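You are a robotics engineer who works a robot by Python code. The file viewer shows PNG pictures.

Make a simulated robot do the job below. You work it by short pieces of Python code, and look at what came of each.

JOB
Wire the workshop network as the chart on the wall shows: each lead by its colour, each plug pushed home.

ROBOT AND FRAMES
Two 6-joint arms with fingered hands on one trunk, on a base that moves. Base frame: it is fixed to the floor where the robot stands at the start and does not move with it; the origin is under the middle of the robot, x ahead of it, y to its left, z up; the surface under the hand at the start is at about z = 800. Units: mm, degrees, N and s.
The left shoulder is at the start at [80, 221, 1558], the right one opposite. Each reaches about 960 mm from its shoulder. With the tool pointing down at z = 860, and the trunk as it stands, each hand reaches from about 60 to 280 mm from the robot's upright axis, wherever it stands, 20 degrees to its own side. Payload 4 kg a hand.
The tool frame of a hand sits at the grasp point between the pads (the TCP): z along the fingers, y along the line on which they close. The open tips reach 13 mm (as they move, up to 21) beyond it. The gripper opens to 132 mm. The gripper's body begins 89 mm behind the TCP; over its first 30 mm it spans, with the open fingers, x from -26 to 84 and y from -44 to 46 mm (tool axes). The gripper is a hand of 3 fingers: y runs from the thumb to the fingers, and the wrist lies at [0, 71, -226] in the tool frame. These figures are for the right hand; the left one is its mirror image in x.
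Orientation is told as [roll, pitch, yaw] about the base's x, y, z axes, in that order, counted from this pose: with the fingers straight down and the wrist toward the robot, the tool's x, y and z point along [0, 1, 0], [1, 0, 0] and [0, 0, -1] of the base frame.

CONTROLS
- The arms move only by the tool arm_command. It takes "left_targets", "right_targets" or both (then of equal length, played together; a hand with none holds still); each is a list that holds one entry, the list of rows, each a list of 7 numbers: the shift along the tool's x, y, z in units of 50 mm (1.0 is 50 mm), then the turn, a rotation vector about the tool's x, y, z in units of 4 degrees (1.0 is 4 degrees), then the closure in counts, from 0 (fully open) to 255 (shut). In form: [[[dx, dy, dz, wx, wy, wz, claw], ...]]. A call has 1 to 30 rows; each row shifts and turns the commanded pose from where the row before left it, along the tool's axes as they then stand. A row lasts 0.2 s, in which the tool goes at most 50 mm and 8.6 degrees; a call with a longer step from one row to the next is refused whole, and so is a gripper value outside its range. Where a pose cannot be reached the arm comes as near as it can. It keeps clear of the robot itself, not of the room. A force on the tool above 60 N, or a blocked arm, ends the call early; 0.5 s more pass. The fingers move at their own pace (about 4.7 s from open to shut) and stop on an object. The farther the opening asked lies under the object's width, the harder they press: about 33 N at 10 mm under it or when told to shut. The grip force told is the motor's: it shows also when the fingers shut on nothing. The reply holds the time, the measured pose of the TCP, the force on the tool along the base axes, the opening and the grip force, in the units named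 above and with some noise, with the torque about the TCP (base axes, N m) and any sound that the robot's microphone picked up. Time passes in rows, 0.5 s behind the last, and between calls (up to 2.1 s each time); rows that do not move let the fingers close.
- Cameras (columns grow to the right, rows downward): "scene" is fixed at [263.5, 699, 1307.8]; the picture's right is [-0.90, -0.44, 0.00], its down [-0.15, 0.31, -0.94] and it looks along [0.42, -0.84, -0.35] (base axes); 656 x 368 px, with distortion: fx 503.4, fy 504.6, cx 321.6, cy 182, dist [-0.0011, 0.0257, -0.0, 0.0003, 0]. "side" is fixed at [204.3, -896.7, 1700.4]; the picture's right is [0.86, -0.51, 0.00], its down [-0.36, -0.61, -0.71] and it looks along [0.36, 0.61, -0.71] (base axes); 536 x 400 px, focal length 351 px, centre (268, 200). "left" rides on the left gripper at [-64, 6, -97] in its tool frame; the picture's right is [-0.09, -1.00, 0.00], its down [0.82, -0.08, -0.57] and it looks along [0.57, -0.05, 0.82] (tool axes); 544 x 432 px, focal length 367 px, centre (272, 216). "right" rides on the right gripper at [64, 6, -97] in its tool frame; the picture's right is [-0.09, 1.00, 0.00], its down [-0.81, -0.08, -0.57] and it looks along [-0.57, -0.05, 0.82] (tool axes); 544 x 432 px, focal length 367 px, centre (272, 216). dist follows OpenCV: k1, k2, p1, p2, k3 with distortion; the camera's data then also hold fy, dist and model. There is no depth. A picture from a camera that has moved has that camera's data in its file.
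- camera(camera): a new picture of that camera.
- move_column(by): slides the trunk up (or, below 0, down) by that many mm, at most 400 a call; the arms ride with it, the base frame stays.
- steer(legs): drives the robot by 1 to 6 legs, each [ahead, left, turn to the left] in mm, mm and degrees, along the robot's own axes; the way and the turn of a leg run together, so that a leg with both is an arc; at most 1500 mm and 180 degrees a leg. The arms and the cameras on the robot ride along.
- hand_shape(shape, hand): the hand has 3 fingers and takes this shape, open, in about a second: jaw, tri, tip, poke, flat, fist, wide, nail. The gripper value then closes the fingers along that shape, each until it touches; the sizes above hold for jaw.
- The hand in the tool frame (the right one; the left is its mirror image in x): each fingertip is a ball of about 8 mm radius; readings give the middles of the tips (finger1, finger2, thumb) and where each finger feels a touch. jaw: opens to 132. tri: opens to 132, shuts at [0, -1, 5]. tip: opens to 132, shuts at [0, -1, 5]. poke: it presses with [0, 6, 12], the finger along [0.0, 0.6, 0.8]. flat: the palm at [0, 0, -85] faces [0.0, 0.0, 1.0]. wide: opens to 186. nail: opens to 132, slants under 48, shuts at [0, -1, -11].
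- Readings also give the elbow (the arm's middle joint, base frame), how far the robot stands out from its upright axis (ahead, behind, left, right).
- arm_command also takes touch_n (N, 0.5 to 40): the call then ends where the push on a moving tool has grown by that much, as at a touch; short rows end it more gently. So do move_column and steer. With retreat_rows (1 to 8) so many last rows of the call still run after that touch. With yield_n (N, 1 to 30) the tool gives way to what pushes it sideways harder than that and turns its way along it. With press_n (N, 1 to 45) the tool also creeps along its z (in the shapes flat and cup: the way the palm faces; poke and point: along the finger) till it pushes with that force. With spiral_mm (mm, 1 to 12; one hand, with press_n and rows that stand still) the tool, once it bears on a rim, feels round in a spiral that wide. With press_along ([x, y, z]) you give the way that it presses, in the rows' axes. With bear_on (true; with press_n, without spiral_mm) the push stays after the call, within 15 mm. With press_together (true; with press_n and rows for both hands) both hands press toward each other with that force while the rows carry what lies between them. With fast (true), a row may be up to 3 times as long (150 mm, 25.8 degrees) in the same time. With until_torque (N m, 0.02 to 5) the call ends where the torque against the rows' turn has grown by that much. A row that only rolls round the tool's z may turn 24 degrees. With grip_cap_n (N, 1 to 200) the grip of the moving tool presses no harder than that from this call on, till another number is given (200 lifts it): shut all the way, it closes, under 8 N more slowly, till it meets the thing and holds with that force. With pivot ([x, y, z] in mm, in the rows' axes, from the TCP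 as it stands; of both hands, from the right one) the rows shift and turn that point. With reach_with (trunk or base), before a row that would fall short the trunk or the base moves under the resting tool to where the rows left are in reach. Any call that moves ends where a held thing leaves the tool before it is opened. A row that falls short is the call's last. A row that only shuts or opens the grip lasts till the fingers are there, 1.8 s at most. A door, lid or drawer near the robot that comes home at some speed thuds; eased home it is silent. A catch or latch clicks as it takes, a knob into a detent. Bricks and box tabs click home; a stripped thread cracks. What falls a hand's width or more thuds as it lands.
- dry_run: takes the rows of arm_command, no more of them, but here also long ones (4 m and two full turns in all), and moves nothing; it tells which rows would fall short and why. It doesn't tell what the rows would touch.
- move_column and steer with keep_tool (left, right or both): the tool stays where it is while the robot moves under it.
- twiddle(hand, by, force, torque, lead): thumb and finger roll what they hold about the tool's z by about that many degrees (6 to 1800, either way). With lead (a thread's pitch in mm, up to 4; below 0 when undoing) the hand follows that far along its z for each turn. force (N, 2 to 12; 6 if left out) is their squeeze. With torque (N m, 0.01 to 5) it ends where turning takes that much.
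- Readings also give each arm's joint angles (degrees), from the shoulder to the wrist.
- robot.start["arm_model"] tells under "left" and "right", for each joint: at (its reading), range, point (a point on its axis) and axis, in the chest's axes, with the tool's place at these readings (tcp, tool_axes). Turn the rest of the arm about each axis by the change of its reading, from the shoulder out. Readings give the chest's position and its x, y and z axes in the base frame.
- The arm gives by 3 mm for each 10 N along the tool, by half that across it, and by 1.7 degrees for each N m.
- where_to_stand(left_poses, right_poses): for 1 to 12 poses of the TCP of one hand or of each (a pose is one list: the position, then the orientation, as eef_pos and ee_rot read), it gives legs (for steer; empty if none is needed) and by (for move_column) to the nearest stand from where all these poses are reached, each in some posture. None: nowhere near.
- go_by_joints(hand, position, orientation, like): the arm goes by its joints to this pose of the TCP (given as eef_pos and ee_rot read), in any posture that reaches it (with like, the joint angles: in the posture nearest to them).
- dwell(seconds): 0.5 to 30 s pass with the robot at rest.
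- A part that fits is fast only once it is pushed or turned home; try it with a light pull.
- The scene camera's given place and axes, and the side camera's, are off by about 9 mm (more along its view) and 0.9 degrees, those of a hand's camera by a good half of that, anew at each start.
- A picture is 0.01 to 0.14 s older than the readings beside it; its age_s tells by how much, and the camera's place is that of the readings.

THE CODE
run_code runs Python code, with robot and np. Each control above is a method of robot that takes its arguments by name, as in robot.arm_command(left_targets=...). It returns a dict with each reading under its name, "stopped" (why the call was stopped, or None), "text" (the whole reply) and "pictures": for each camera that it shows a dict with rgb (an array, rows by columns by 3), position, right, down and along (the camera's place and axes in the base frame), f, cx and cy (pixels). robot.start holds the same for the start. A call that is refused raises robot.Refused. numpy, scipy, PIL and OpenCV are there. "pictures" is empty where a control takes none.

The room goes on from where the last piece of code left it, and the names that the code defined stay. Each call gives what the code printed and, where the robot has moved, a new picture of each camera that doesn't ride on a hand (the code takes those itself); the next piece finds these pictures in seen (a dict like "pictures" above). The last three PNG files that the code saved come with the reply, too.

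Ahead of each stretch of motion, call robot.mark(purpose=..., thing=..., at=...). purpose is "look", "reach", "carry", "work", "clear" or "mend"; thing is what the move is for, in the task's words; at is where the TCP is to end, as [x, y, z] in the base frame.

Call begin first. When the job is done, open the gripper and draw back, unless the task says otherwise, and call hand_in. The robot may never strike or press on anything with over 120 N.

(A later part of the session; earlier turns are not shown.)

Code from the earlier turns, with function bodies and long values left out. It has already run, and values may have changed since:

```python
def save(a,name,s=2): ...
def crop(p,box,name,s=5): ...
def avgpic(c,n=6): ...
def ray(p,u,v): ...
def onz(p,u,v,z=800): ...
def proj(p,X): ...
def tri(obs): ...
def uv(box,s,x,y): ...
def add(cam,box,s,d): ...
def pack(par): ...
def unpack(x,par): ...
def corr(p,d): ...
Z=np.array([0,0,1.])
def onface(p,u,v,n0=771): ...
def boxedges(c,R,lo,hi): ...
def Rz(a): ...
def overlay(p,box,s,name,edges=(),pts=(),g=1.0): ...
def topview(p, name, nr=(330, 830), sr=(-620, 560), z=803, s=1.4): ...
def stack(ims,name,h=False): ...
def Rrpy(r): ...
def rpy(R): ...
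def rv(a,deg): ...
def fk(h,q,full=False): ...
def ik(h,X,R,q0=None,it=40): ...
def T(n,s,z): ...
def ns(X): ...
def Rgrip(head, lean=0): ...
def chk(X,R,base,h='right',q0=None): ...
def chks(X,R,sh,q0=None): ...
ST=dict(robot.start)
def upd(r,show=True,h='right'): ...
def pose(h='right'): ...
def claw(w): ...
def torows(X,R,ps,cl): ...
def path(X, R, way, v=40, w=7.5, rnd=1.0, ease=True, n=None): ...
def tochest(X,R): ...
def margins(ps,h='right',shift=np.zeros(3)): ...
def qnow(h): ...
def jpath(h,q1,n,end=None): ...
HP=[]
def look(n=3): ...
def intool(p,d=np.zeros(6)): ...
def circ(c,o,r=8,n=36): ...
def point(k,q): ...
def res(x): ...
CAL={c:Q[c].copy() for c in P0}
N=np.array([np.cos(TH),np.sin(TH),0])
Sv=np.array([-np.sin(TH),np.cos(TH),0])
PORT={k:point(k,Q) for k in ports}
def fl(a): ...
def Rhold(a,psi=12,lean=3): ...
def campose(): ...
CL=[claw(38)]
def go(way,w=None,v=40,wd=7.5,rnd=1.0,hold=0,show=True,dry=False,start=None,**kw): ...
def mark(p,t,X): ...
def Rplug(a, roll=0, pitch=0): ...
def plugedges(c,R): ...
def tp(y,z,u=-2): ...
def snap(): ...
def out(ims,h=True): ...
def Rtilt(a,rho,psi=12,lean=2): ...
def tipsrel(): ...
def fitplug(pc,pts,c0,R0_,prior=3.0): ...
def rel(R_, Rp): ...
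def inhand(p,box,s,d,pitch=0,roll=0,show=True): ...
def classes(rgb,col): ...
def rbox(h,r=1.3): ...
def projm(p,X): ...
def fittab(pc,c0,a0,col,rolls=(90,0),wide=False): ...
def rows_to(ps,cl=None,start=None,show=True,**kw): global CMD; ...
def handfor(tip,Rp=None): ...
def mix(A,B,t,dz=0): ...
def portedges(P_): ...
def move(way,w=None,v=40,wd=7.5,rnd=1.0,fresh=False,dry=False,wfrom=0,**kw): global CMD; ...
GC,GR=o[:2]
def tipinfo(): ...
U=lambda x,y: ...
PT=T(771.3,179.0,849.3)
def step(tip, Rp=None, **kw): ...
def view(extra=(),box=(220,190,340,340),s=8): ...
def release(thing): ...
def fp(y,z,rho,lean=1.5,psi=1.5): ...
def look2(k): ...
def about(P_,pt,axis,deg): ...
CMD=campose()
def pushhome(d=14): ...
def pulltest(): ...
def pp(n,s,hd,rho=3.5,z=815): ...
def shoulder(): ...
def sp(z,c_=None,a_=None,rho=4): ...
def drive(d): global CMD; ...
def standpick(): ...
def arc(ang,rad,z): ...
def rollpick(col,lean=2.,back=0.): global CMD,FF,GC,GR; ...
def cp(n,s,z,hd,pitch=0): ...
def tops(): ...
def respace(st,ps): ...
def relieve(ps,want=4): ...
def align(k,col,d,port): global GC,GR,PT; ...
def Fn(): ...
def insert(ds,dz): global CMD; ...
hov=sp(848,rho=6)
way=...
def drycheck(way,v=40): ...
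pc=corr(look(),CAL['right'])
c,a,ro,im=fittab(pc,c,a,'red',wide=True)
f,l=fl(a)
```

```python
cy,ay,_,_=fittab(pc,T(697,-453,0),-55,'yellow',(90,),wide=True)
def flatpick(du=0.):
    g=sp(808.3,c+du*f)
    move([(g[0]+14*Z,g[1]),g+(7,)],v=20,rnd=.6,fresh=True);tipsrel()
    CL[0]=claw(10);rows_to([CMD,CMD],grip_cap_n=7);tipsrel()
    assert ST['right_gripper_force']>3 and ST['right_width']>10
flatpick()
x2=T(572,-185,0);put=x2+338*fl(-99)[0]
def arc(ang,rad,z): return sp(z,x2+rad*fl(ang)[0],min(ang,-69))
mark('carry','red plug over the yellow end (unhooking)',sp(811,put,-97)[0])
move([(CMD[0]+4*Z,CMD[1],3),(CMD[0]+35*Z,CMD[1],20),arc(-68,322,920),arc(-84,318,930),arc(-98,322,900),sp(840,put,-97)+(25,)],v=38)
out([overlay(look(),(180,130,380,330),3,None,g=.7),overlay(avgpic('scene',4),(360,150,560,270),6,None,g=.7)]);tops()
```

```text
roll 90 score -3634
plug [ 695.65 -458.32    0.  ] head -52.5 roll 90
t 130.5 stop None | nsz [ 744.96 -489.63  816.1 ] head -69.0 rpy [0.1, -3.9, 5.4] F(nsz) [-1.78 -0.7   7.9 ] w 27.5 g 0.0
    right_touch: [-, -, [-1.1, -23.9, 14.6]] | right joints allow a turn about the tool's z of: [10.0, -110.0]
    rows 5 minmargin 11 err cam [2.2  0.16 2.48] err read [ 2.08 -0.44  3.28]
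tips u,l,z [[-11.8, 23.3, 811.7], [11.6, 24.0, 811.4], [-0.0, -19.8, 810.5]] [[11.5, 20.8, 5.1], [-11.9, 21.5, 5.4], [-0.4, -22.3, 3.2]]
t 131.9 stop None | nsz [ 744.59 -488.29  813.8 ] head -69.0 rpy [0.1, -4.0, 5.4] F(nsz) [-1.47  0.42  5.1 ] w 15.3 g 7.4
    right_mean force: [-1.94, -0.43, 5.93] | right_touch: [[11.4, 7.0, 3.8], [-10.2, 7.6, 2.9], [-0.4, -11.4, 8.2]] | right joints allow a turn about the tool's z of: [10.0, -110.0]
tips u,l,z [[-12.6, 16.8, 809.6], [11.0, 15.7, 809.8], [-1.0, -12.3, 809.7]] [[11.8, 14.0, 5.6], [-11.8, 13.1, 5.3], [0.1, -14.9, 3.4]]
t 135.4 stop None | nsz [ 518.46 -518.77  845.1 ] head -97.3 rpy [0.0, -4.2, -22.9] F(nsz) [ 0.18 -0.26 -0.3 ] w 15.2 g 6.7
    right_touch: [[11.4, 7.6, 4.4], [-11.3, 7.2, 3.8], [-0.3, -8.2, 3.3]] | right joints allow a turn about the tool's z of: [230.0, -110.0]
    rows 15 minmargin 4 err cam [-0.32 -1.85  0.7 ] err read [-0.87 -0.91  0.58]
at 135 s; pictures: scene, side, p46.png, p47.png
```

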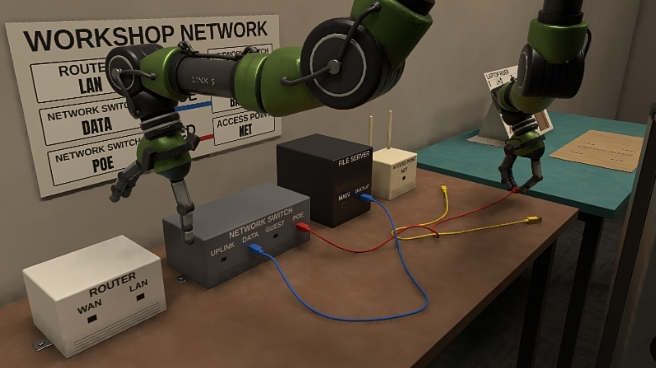

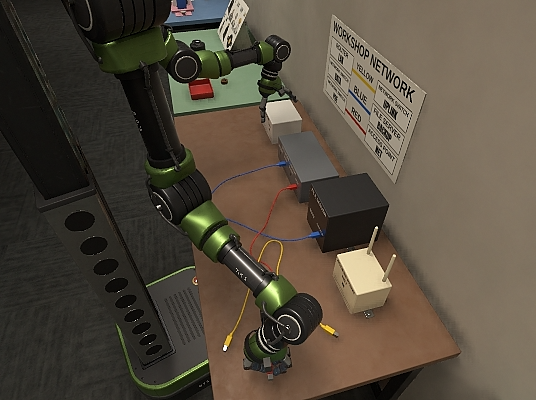

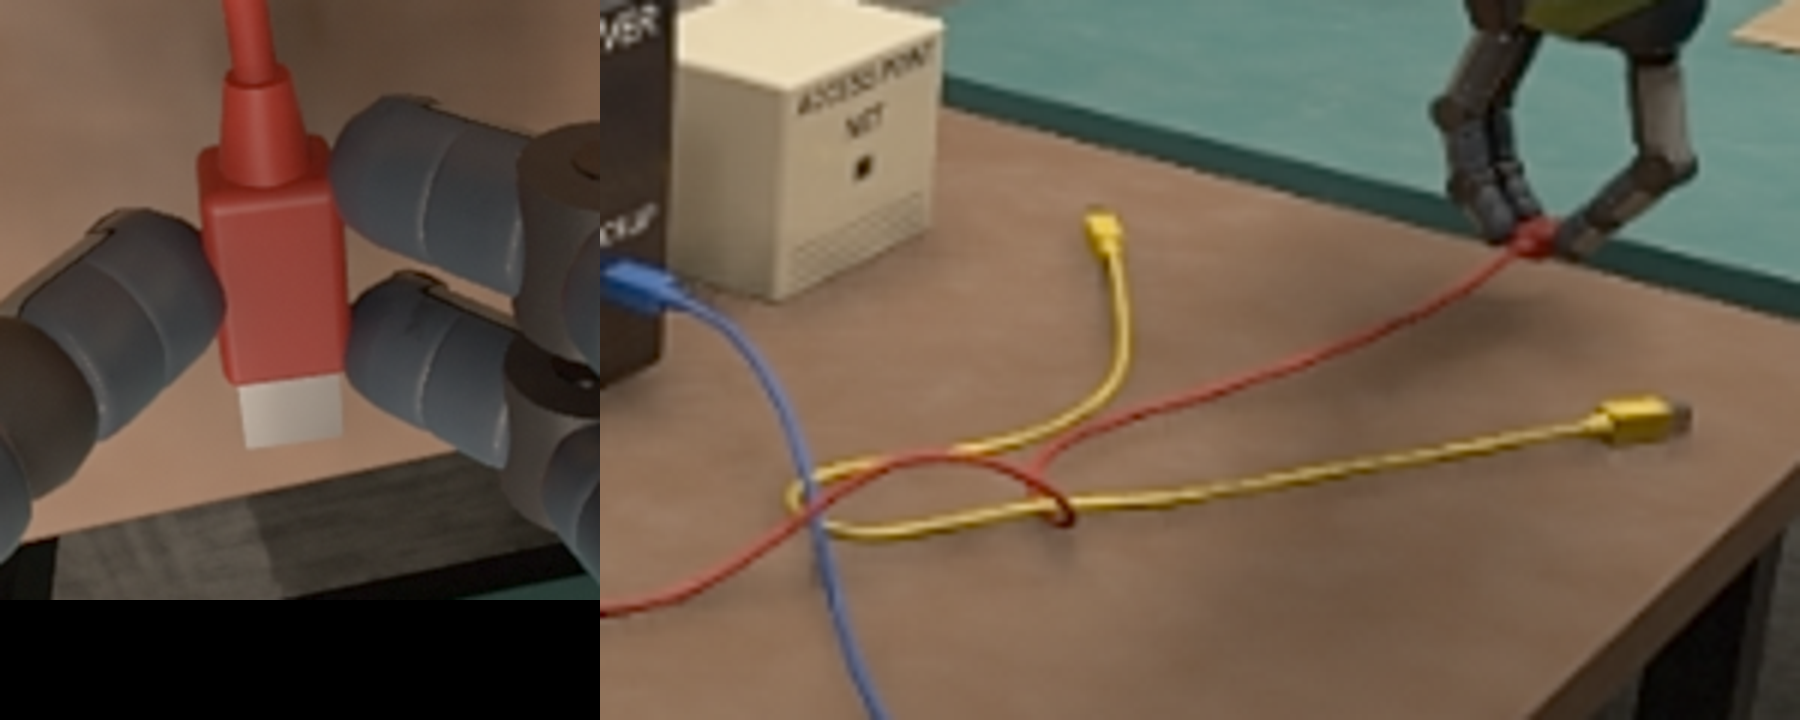

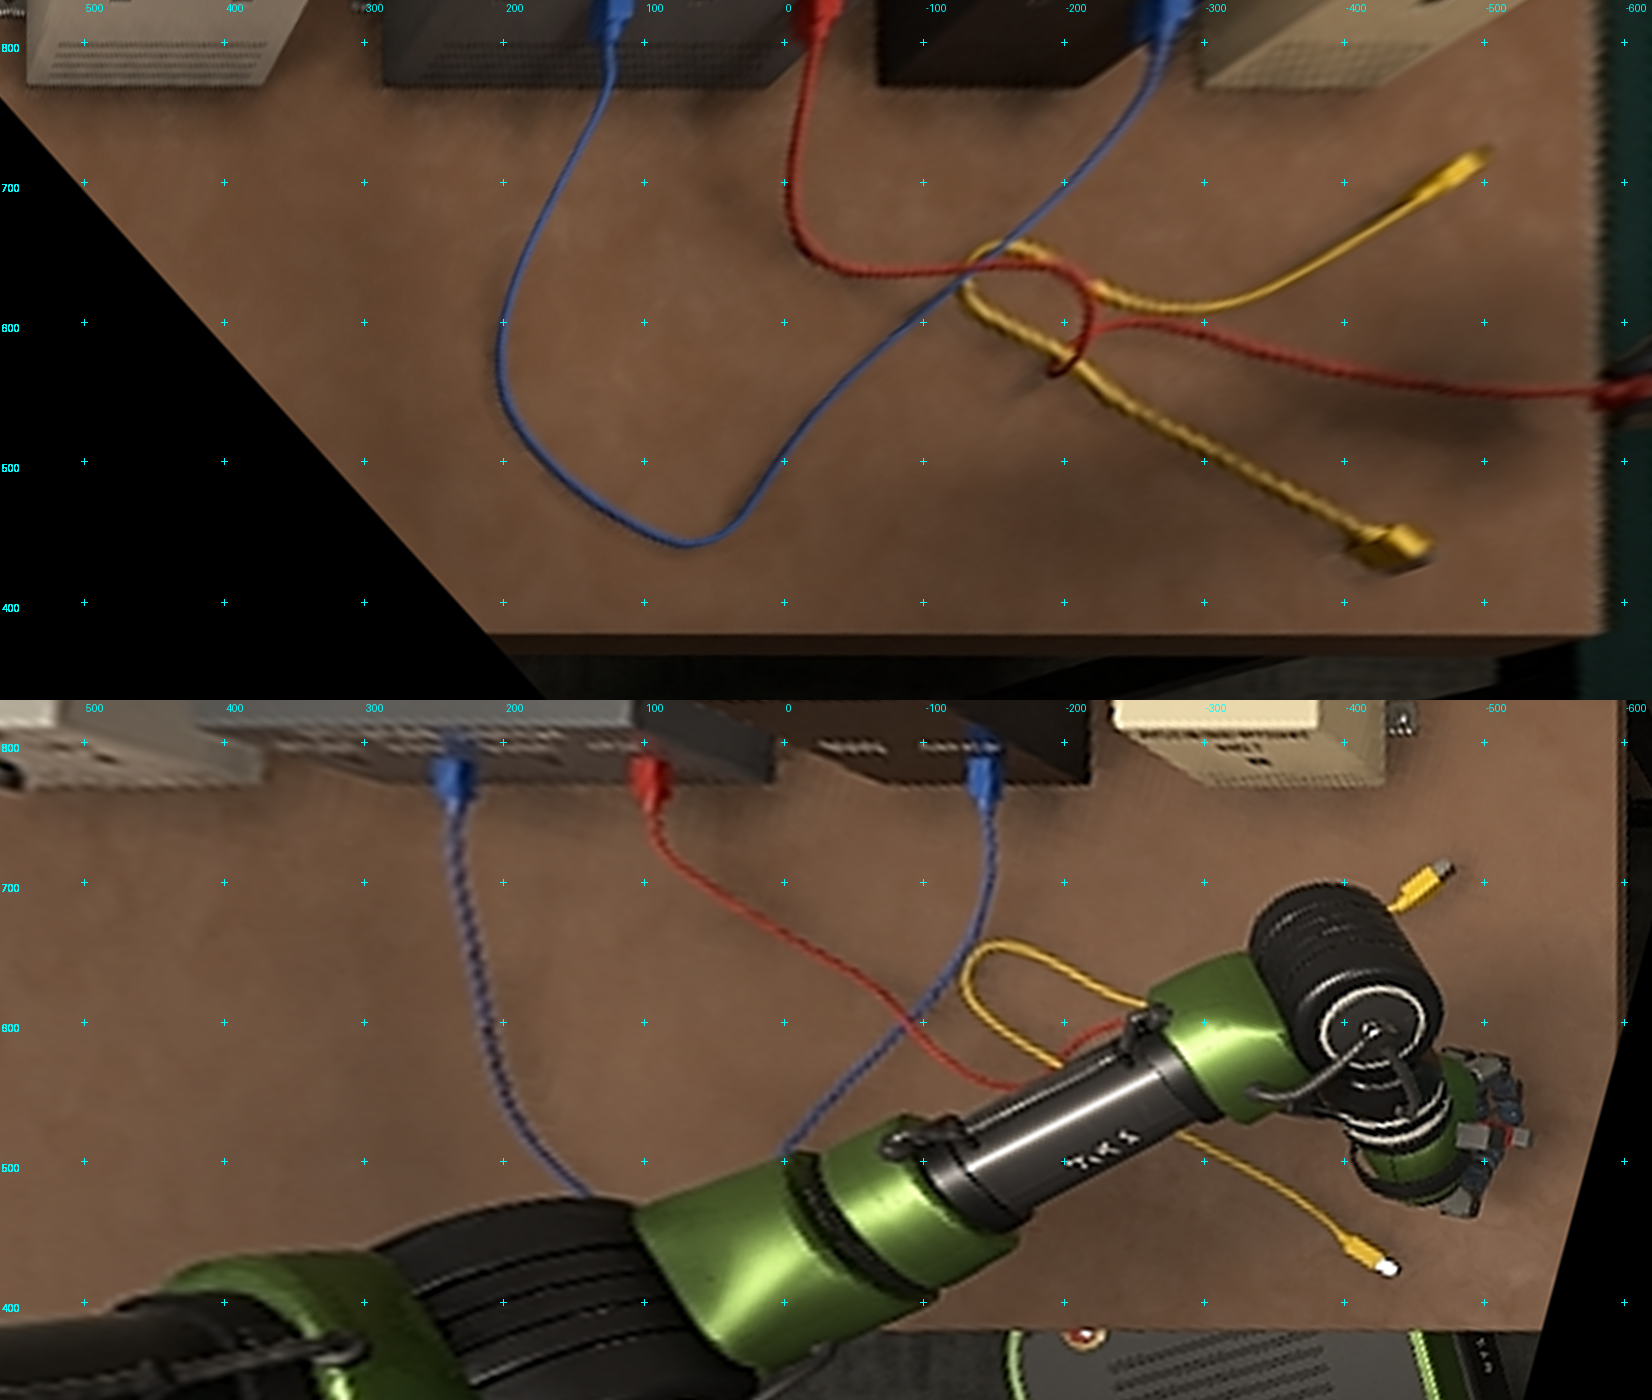

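```python
move([sp(810.5,put,-97)],v=12,rnd=.5)
CL[0]=claw(25);rows_to([CMD])
i0=overlay(look(),(150,100,400,330),3,None,g=.7)
c,a=cy,ay;f,l=fl(a)
hov=fp(5,836,17)
mark('reach','yellow lead, first plug',hov[0])
move([(CMD[0]+30*Z,CMD[1],20),(hov[0]+18*Z-20*N,hov[1]),hov+(20,)],w=14,wfrom=3,rnd=.8,grip_cap_n=5)
pc=corr(look(),CAL['right']);c,a,ro,im=fittab(pc,c,a,'yellow');f,l=fl(a);print(ST['right_fingertips'])
out([i0,im]);tops()
```

```text
t 136.7 stop None | nsz [ 519.77 -518.61  814.2 ] head -97.2 rpy [0.0, -4.2, -22.8] F(nsz) [ 0.23 -0.45 -0.2 ] w 15.2 g 6.9
    right_touch: [[12.7, 6.8, 4.2], [-11.6, 7.6, 4.3], [-0.1, -7.6, 4.2]] | right joints allow a turn about the tool's z of: [230.0, -110.0]
    rows 4 minmargin 14 err cam [ 1.41 -0.86 -1.26] err read [ 0.43 -0.75 -0.82]
t 137.8 stop None | nsz [ 519.64 -518.54  814.5 ] head -97.2 rpy [0.0, -4.2, -22.8] F(nsz) [-0.2   0.36  0.3 ] w 24.2 g 0.0
    right_mean force: [0.06, -0.09, 0.55] | right_touch: [-, -, [-0.1, -20.8, 13.2]] | right joints allow a turn about the tool's z of: [230.0, -110.0]
t 140.4 stop None | nsz [ 686.06 -463.08  836.7 ] head -51.4 rpy [-1.7, -17.5, 23.5] F(nsz) [ 0.52  0.35 -0.5 ] w 13.6 g 0.1
    right joints allow a turn about the tool's z of: [260.0, -80.0]
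    rows 11 minmargin 15 err cam [1.6  0.06 0.61] err read [0.54 0.18 0.59]
roll 90 score -2375
roll 0 score -2284
plug [ 697.28 -458.14    0.  ] head -52.7 roll 90
[[12.1, 14.8, 5.0], [-11.7, 15.1, 4.7], [0.4, -16.4, 4.0]]
at 140 s; pictures: scene, side, p48.png, p49.png
```

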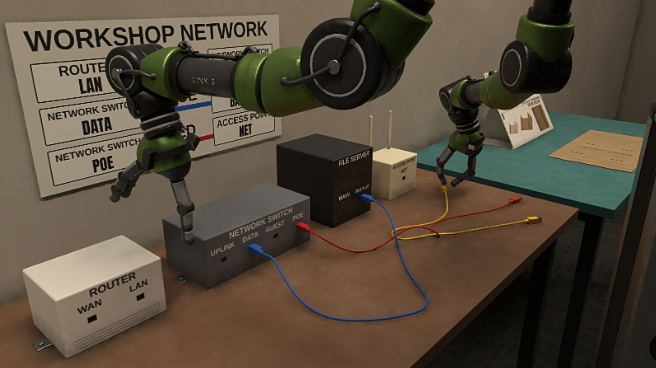

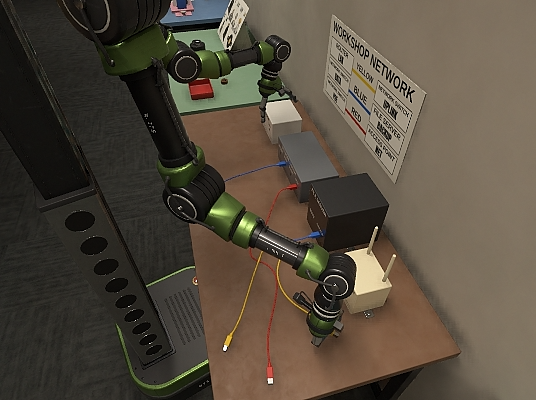

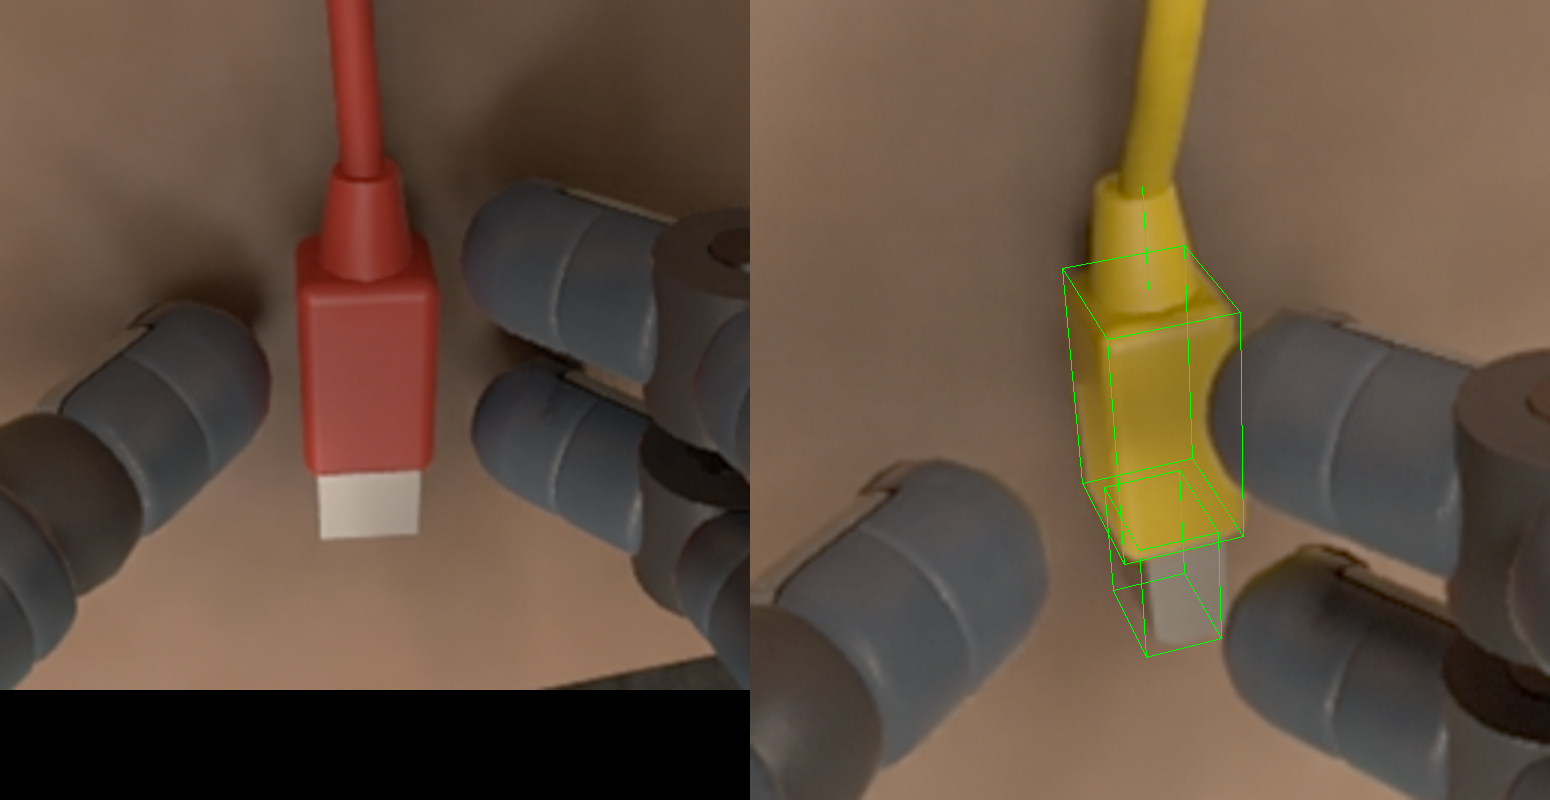

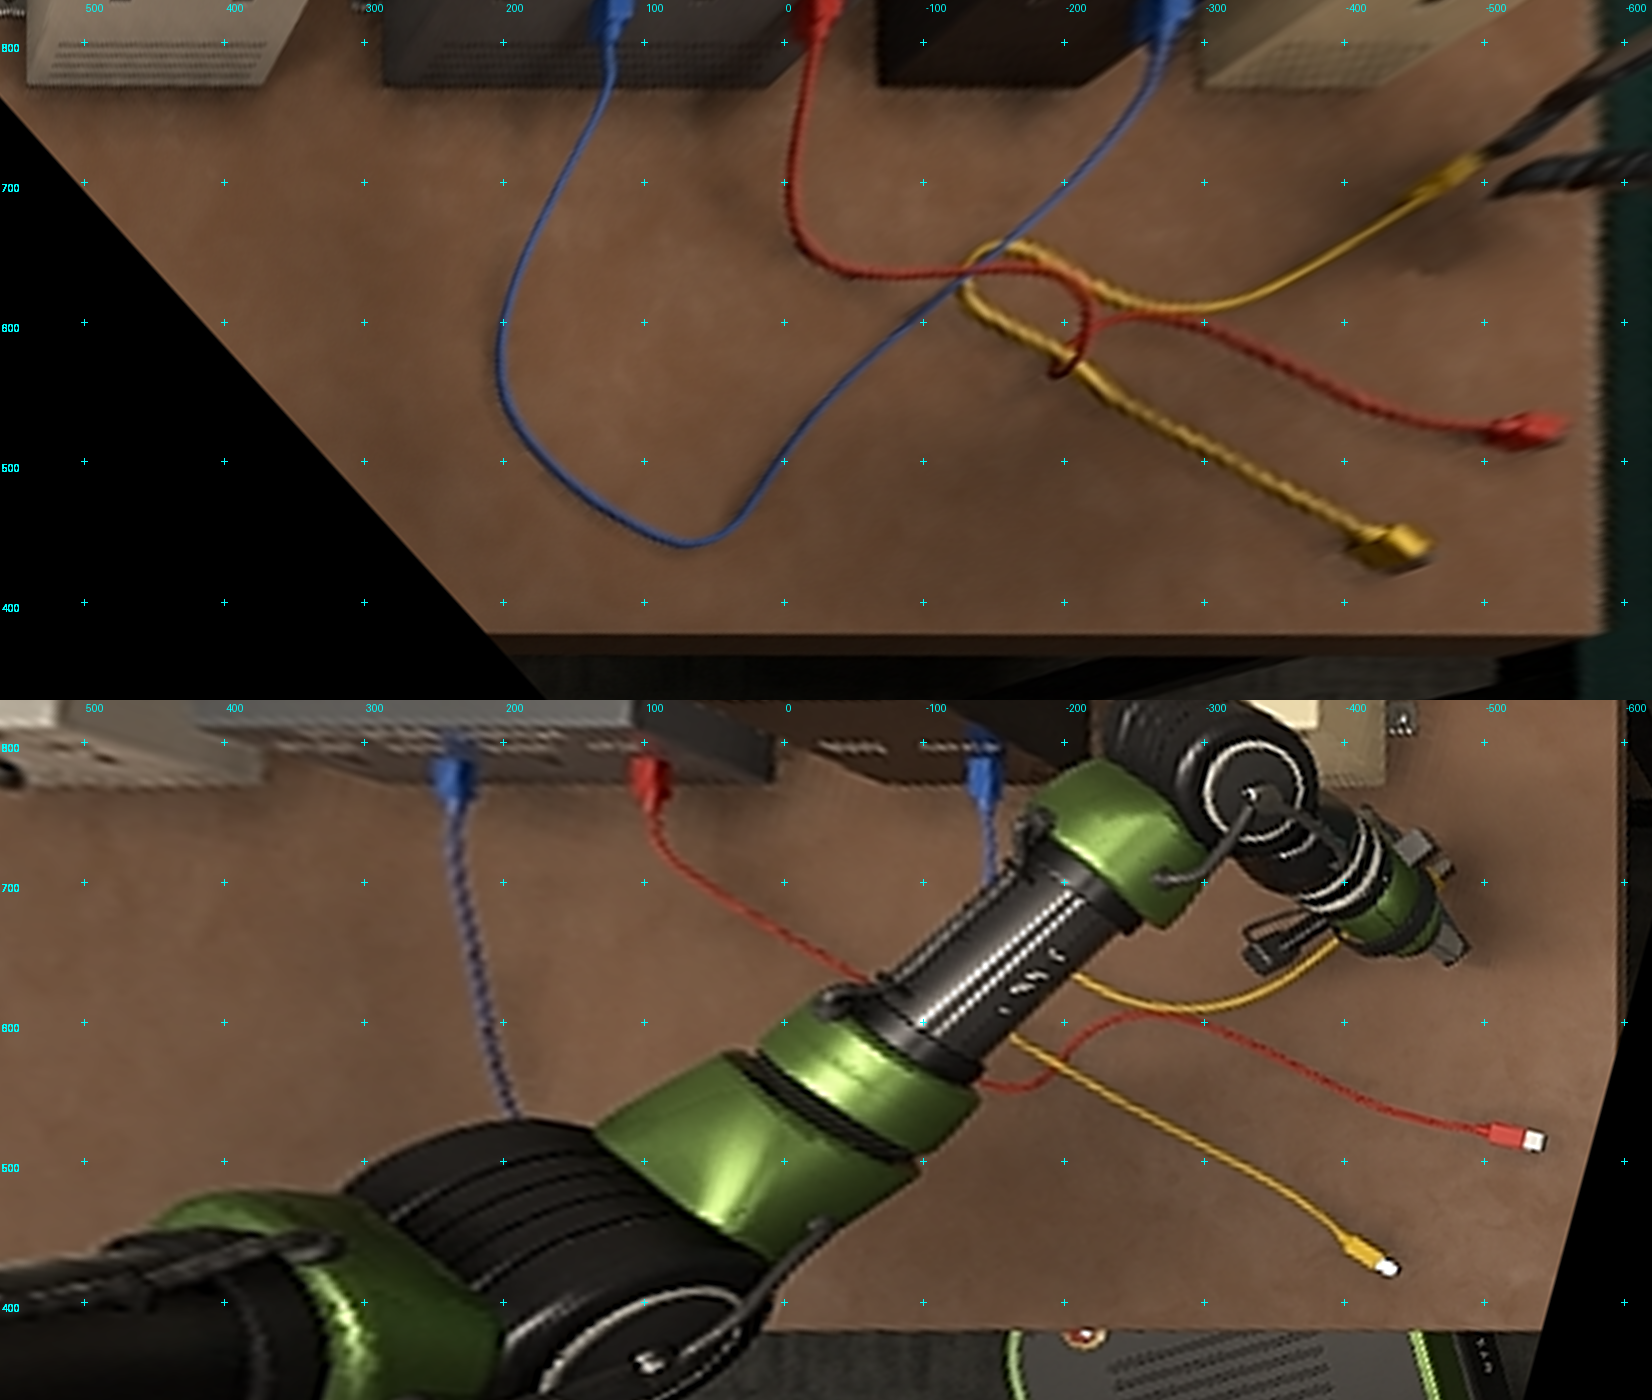

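```python
print(c,a,ns(c),CMD)
```

```text
[ 548.53 -628.65    0.  ] -52.692727948825876 [ 697.28 -458.14    0.  ] (array([ 535.83, -630.43,  836.11]), array([[-0.39,  0.88,  0.28],
       [ 0.92,  0.38,  0.08],
       [-0.03,  0.29, -0.96]]))
at 140 s; pictures: none, as the robot has not moved
```

```python
pc=corr(look(),CAL['right'])
c_,a_,roll_,im=fittab(pc,c,a,'yellow',(90,-90));print(ns(c_),a_,roll_)
out([overlay(pc,(0,0,544,432),2,None,g=.6),im])
```

```text
roll 90 score -2393
roll -90 score -2397
plug [ 697.28 -458.14    0.  ] head -52.7 roll -90
[ 697.28 -458.14    0.  ] -52.692727948825876 -90
at 140 s; pictures: p50.png
```

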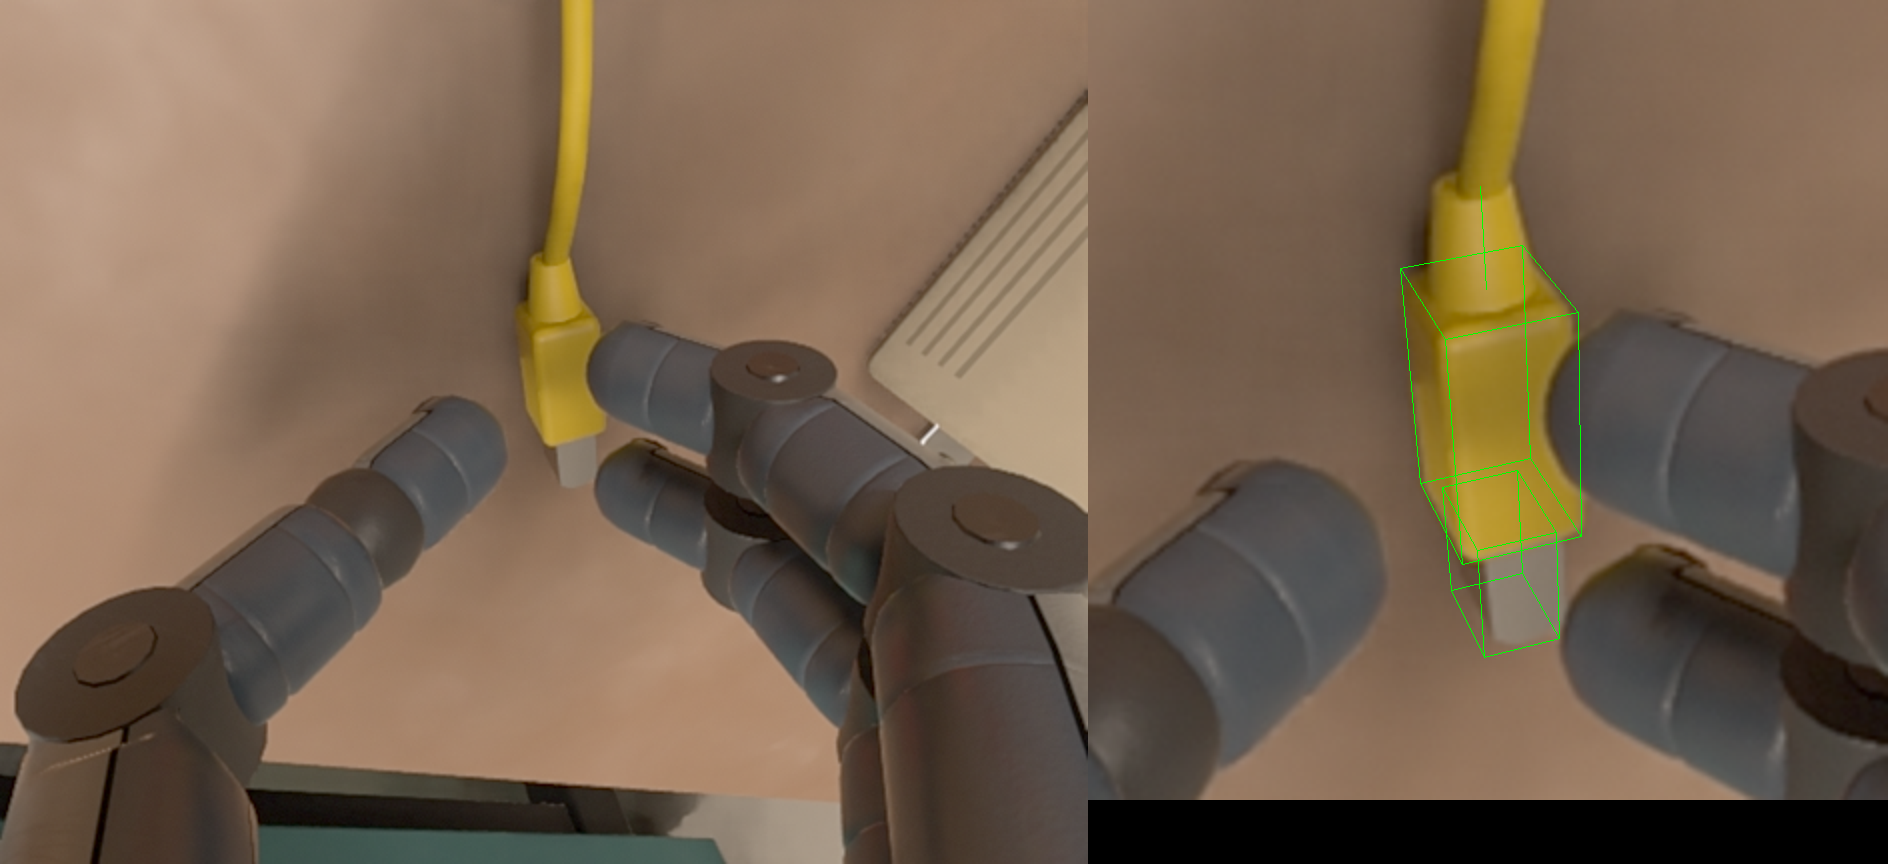

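```python
rollpick('yellow',2.5,1.5)
```

```text
t 143.0 stop None | nsz [ 698.99 -453.98  817.9 ] head -51.7 rpy [-2.2, -12.7, 23.2] F(nsz) [0.38 1.25 1.  ] w 15.1 g 0.0
    right_touch: [[10.4, 8.0, 7.1], [-10.9, 8.4, 6.6], [2.9, -12.7, 9.8]] | right joints allow a turn about the tool's z of: [260.0, -90.0]
tips u,l,z [[-14.7, 19.9, 815.9], [9.1, 20.5, 817.1], [-2.3, -10.6, 810.4]] [[12.1, 14.8, 5.0], [-11.7, 15.1, 4.7], [0.4, -16.4, 4.0]]
t 144.4 stop None | nsz [ 700.88 -452.2   814.  ] head -51.3 rpy [-2.7, -3.0, 23.3] F(nsz) [-0.5   0.69  8.9 ] w 14.9 g 4.2
    right_touch: [[11.6, 9.8, 8.9], [-10.8, 7.5, 5.4], [3.0, -10.9, 9.2]] | right joints allow a turn about the tool's z of: [250.0, -90.0]
tips u,l,z [[-15.3, 22.8, 809.1], [8.4, 23.7, 810.5], [-2.6, -5.2, 810.4]] [[12.1, 14.8, 5.0], [-11.7, 15.1, 4.7], [0.0, -13.5, 2.8]]
roll 0 score -3636
plug [ 704.43 -452.86    0.  ] head -53.0 roll 0
0.14294608662791328 8.889718329019717
at 144 s; pictures: scene, side, p51.png
```

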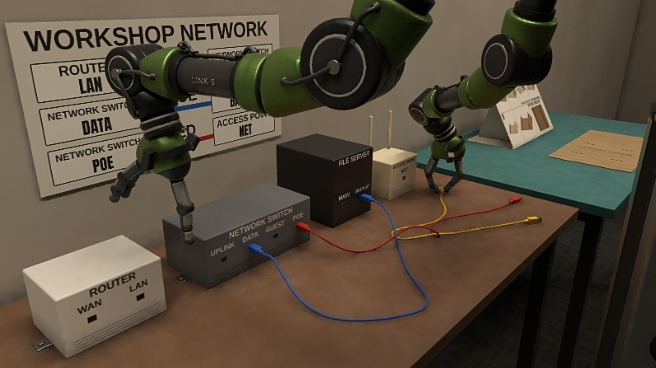

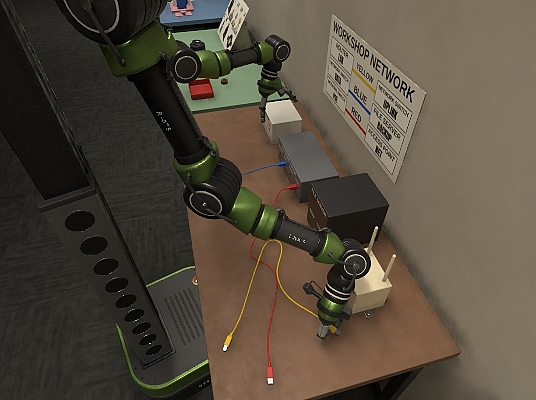

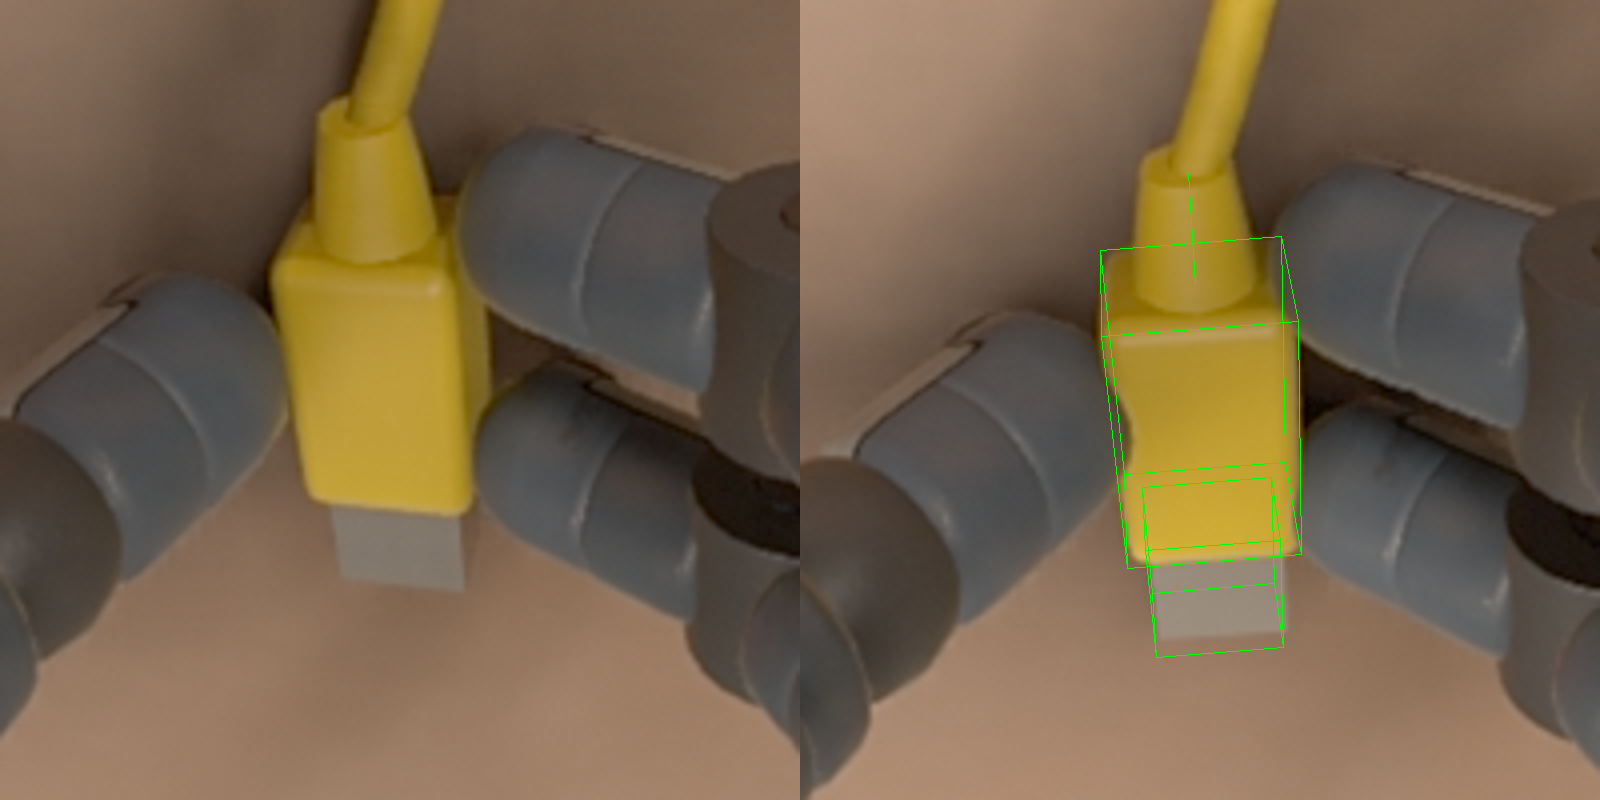

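```python
tops()
way=[(CMD[0]+4*Z,CMD[1],2.5),(CMD[0]+22*Z,CMD[1],15),cp(670,-440,890,-50,3),cp(615,-380,970,-42,5),cp(600,-270,1030,-25,10),cp(600,-110,1020,5,10),cp(575,50,950,20,5),cp(560,140,890,20,0)]
move(way,dry=True)
try: drycheck(way)
except AssertionError: pass
tgt=handfor(PORT['UPLINK']-20*N)
for sh in [(370,-215,1558),(390,-70,1510),(390,-70,1558),(370,-70,1558),(370,-40,1558),(370,-20,1558),(390,-30,1558),(390,0,1558)]:
    print(sh,[chks(*handfor(PORT['UPLINK']+d*N),sh) for d in (-50,25)])
```

```text
rows 25 margins [31, 30, 29, 25, 21, 16, 13, 11, 9, 7, 5, 4, 4, 4, 4, 4, 4, 4, 4, 4, 4, 4, 4, 3, 2] [ -55.33   12.06   70.52  -30.83 -113.26  -44.49]
25 every row is in reach
(370, -215, 1558) [(array([ -44.9 ,   38.71,   28.05,  -21.43, -101.82,  -27.72]), -99), (array([-39.22,  49.95,   8.  , -23.53, -91.23, -28.74]), -99)]
(390, -70, 1510) [(array([ -38.62,   19.2 ,   61.54,  -28.81, -113.32,  -40.66]), np.float64(1.6804243639835903)), (array([ -32.13,   29.62,   45.  ,  -31.05, -104.86,  -43.25]), np.float64(10.14054467533147))]
(390, -70, 1558) [(array([ -38.64,   23.07,   47.04,  -27.12, -103.93,  -35.4 ]), np.float64(11.068661374489153)), (array([-32.13,  42.31,  12.12, -29.93, -87.27, -32.95]), np.float64(-4.8794390380292665))]
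(370, -70, 1558) [(array([ -36.79,   26.1 ,   42.12,  -27.92, -101.45,  -36.07]), np.float64(13.549302473415224)), (array([-30.58,  35.36,  28.05, -30.33, -94.01, -38.53]), -99)]
(370, -40, 1558) [(array([ -34.6 ,   20.48,   51.07,  -29.43, -103.39,  -39.55]), np.float64(11.609300212813991)), (array([-28.36,  35.97,  24.58, -31.88, -91.02, -38.86]), np.float64(7.583676626591238))]
(370, -20, 1558) [(array([ -33.02,   17.28,   55.87,  -30.42, -104.02,  -41.72]), np.float64(10.975657039317937)), (array([-26.76,  30.34,  34.83, -32.78, -94.17, -42.53]), np.float64(17.828495585298533))]
(390, -30, 1558) [(array([ -35.72,   16.23,   57.41,  -29.12, -105.74,  -39.65]), np.float64(9.260486359694198)), (array([-29.11,  27.95,  38.98, -31.74, -96.8 , -41.65]), np.float64(18.201646786114097))]
(390, 0, 1558) [(array([ -33.25,   11.88,   63.52,  -30.61, -106.08,  -42.7 ]), np.float64(8.924981593501712)), (array([-26.61,  22.59,  47.75, -33.16, -98.43, -45.48]), np.float64(16.56793704604638))]
at 144 s; pictures: scene, side, p52.png
```

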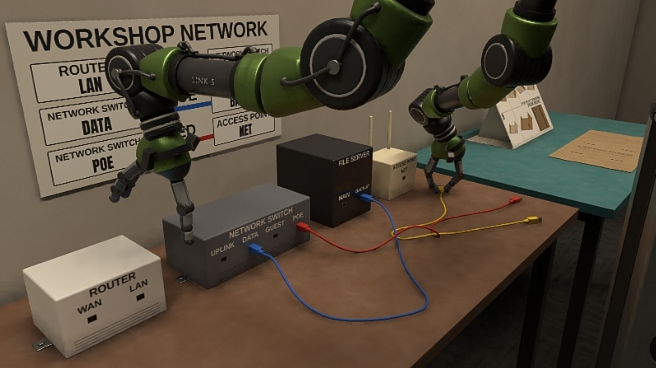

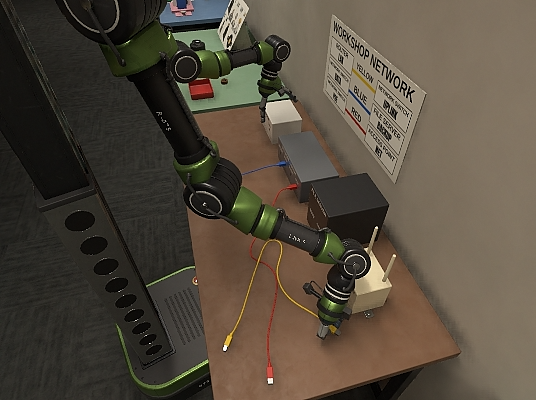

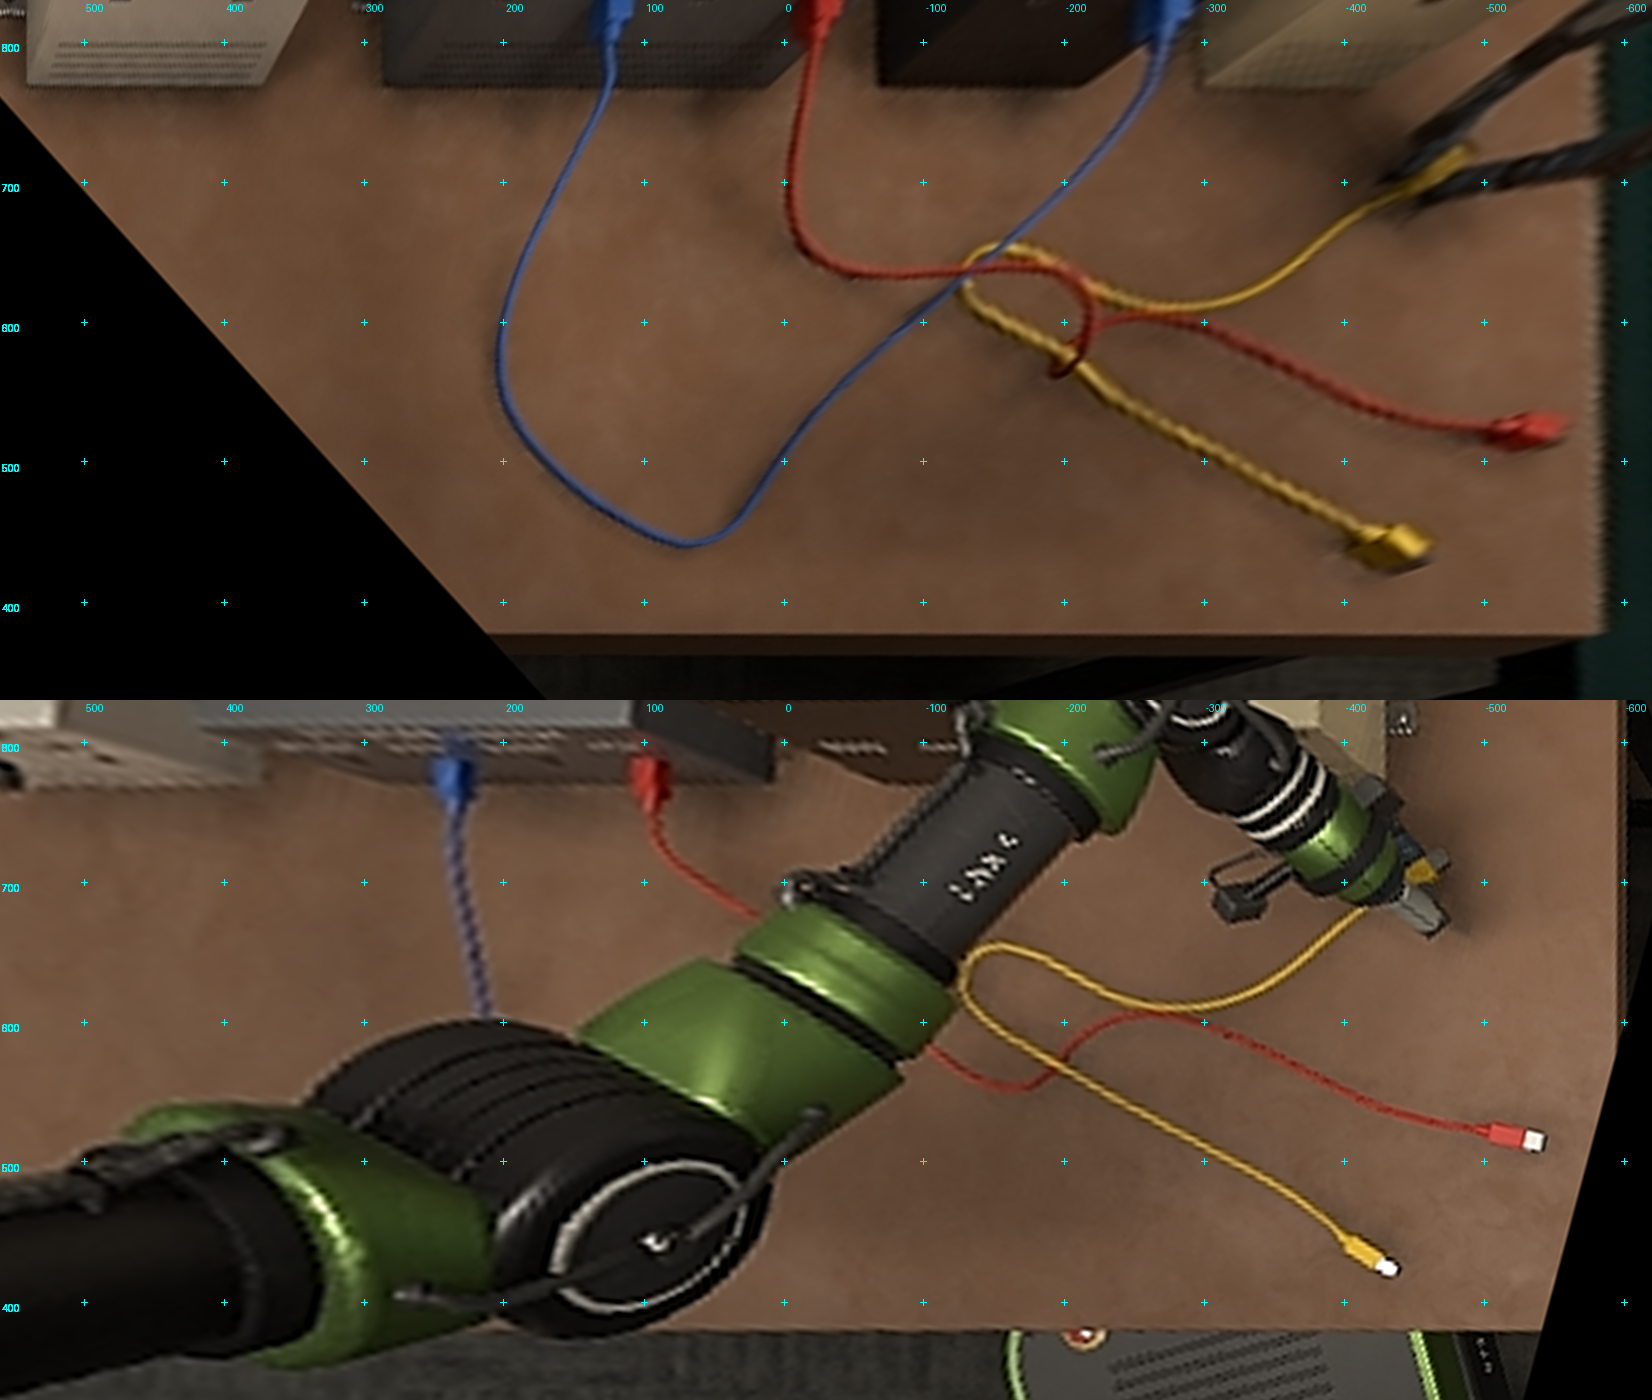

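```python
for sh in [(390,-70,1510),(390,-70,1525),(385,-70,1535),(380,-60,1530),(390,-80,1525),(370,-70,1525),(370,-50,1535)]:
    print(sh,'UP',[round(chks(*handfor(PORT['UPLINK']+d*N),sh)[1]) for d in (-50,-20,28)],'NET',[round(chks(*handfor(PORT['NET']+d*N),sh)[1]) for d in (-50,28)],'r1',[round(chks(*pp(517,-518,-97,3.5,z),sh)[1]) for z in (813,850)],'y2',[[round(chks(*pp(n,s,h,rho,z),sh)[1]) for rho,z in ((3.5,813),(19,825),(17,840))] for n,s,h in ((480,-320,-110),(460,-380,-115))])
ps=corr(seen['side'],CAL['side'])
for u in [(222,40),(250,30),(185,110),(270,108),(190,85),(213,95),(165,40),(240,50)]: print(u,ns(onz(ps,*u,800)))
print(ST['robot x, y, heading'],[ (k,ST[k]) for k in ST if 'stand' in k or 'chest' in k])
```

```text
(390, -70, 1510) UP [2, 5, 11] NET [54, 52] r1 [23, 17] y2 [[8, 21, 16], [10, 14, 15]]
(390, -70, 1525) UP [4, 8, 14] NET [55, 54] r1 [24, 19] y2 [[11, 21, 19], [12, 14, 15]]
(385, -70, 1535) UP [7, 10, 14] NET [56, 55] r1 [24, 21] y2 [[12, 22, 20], [13, 15, 16]]
(380, -60, 1530) UP [6, 9, 16] NET [55, 54] r1 [24, 21] y2 [[11, 22, 19], [13, 15, 16]]
(390, -80, 1525) UP [5, 8, 15] NET [55, 53] r1 [24, 19] y2 [[10, 22, 19], [12, 14, 15]]
(370, -70, 1525) UP [6, 10, 12] NET [55, 54] r1 [26, 19] y2 [[9, 22, 17], [11, 17, 17]]
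(370, -50, 1535) UP [7, 11, 16] NET [54, 49] r1 [16, 23] y2 [[12, 23, 19], [13, 16, 18]]
(222, 40) [ 760.24 1573.31  800.  ]
(250, 30) [ 978.47 1698.47  800.  ]
(185, 110) [439.03 753.5  800.  ]
(270, 108) [840.81 661.47 800.  ]
(190, 85) [ 489.59 1002.77  800.  ]
(213, 95) [592.14 862.59 800.  ]
(165, 40) [ 396.6  1675.91  800.  ]
(240, 50) [ 841.66 1381.99  800.  ]
[219.6, -85.1, 0.4] [('stands out', [723.0, 290.0, 293.0, 582.0]), ('chest position', [224.0, -85.8, 1558.4]), ('chest axes', [[1.0, 0.0029, -0.002], [-0.0029, 1.0, -0.0002], [0.002, 0.0002, 1.0]])]
at 144 s; pictures: none, as the robot has not moved
```

```python
mark('carry','yellow plug to switch UPLINK',handfor(PORT['UPLINK']-20*N)[0])
way=[(CMD[0]+4*Z,CMD[1],2.5),(CMD[0]+22*Z,CMD[1],15),cp(670,-440,890,-50,3),cp(615,-380,970,-42,5),cp(600,-270,1030,-25,10),cp(600,-110,1020,5,10),cp(575,50,955,18,5),cp(570,85,925,18,2)]
drycheck(way)
r=move(way,grip_cap_n=8)
tops()
out(overlay(look(),(0,0,544,432),2,None,g=.6))
```

```text
24 right hand would fall short: row 24 (row 24: joint 5 at its end (1 is at the shoulder); short by 5.0 mm and 5.0 degrees; no clear posture reaches the last pose from here; it does with the base 0.0 mm ahead and 100.0 to the left; it does with the tool turned by [15.0, 1.0, 1.0] degrees about the base axes; with reach_with the robot looks for a place from which the rows are in reach)
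Traceback (most recent call last):
  File "code76", line 3, in <module>
    drycheck(way)
    ~~~~~~~~^^^^^
  File "code68", line 8, in drycheck
    ps=relieve(path(*CMD,way,v,7.5,1));t=robot.dry_run(right_targets=[torows(*CMD,ps,CL[0])])['text'].split('\n')[0];print(len(ps),t);assert 'every row' in t
                                                                                                                                             ^^^^^^^^^^^^^^^^
AssertionError
at 144 s; pictures: scene, side
```

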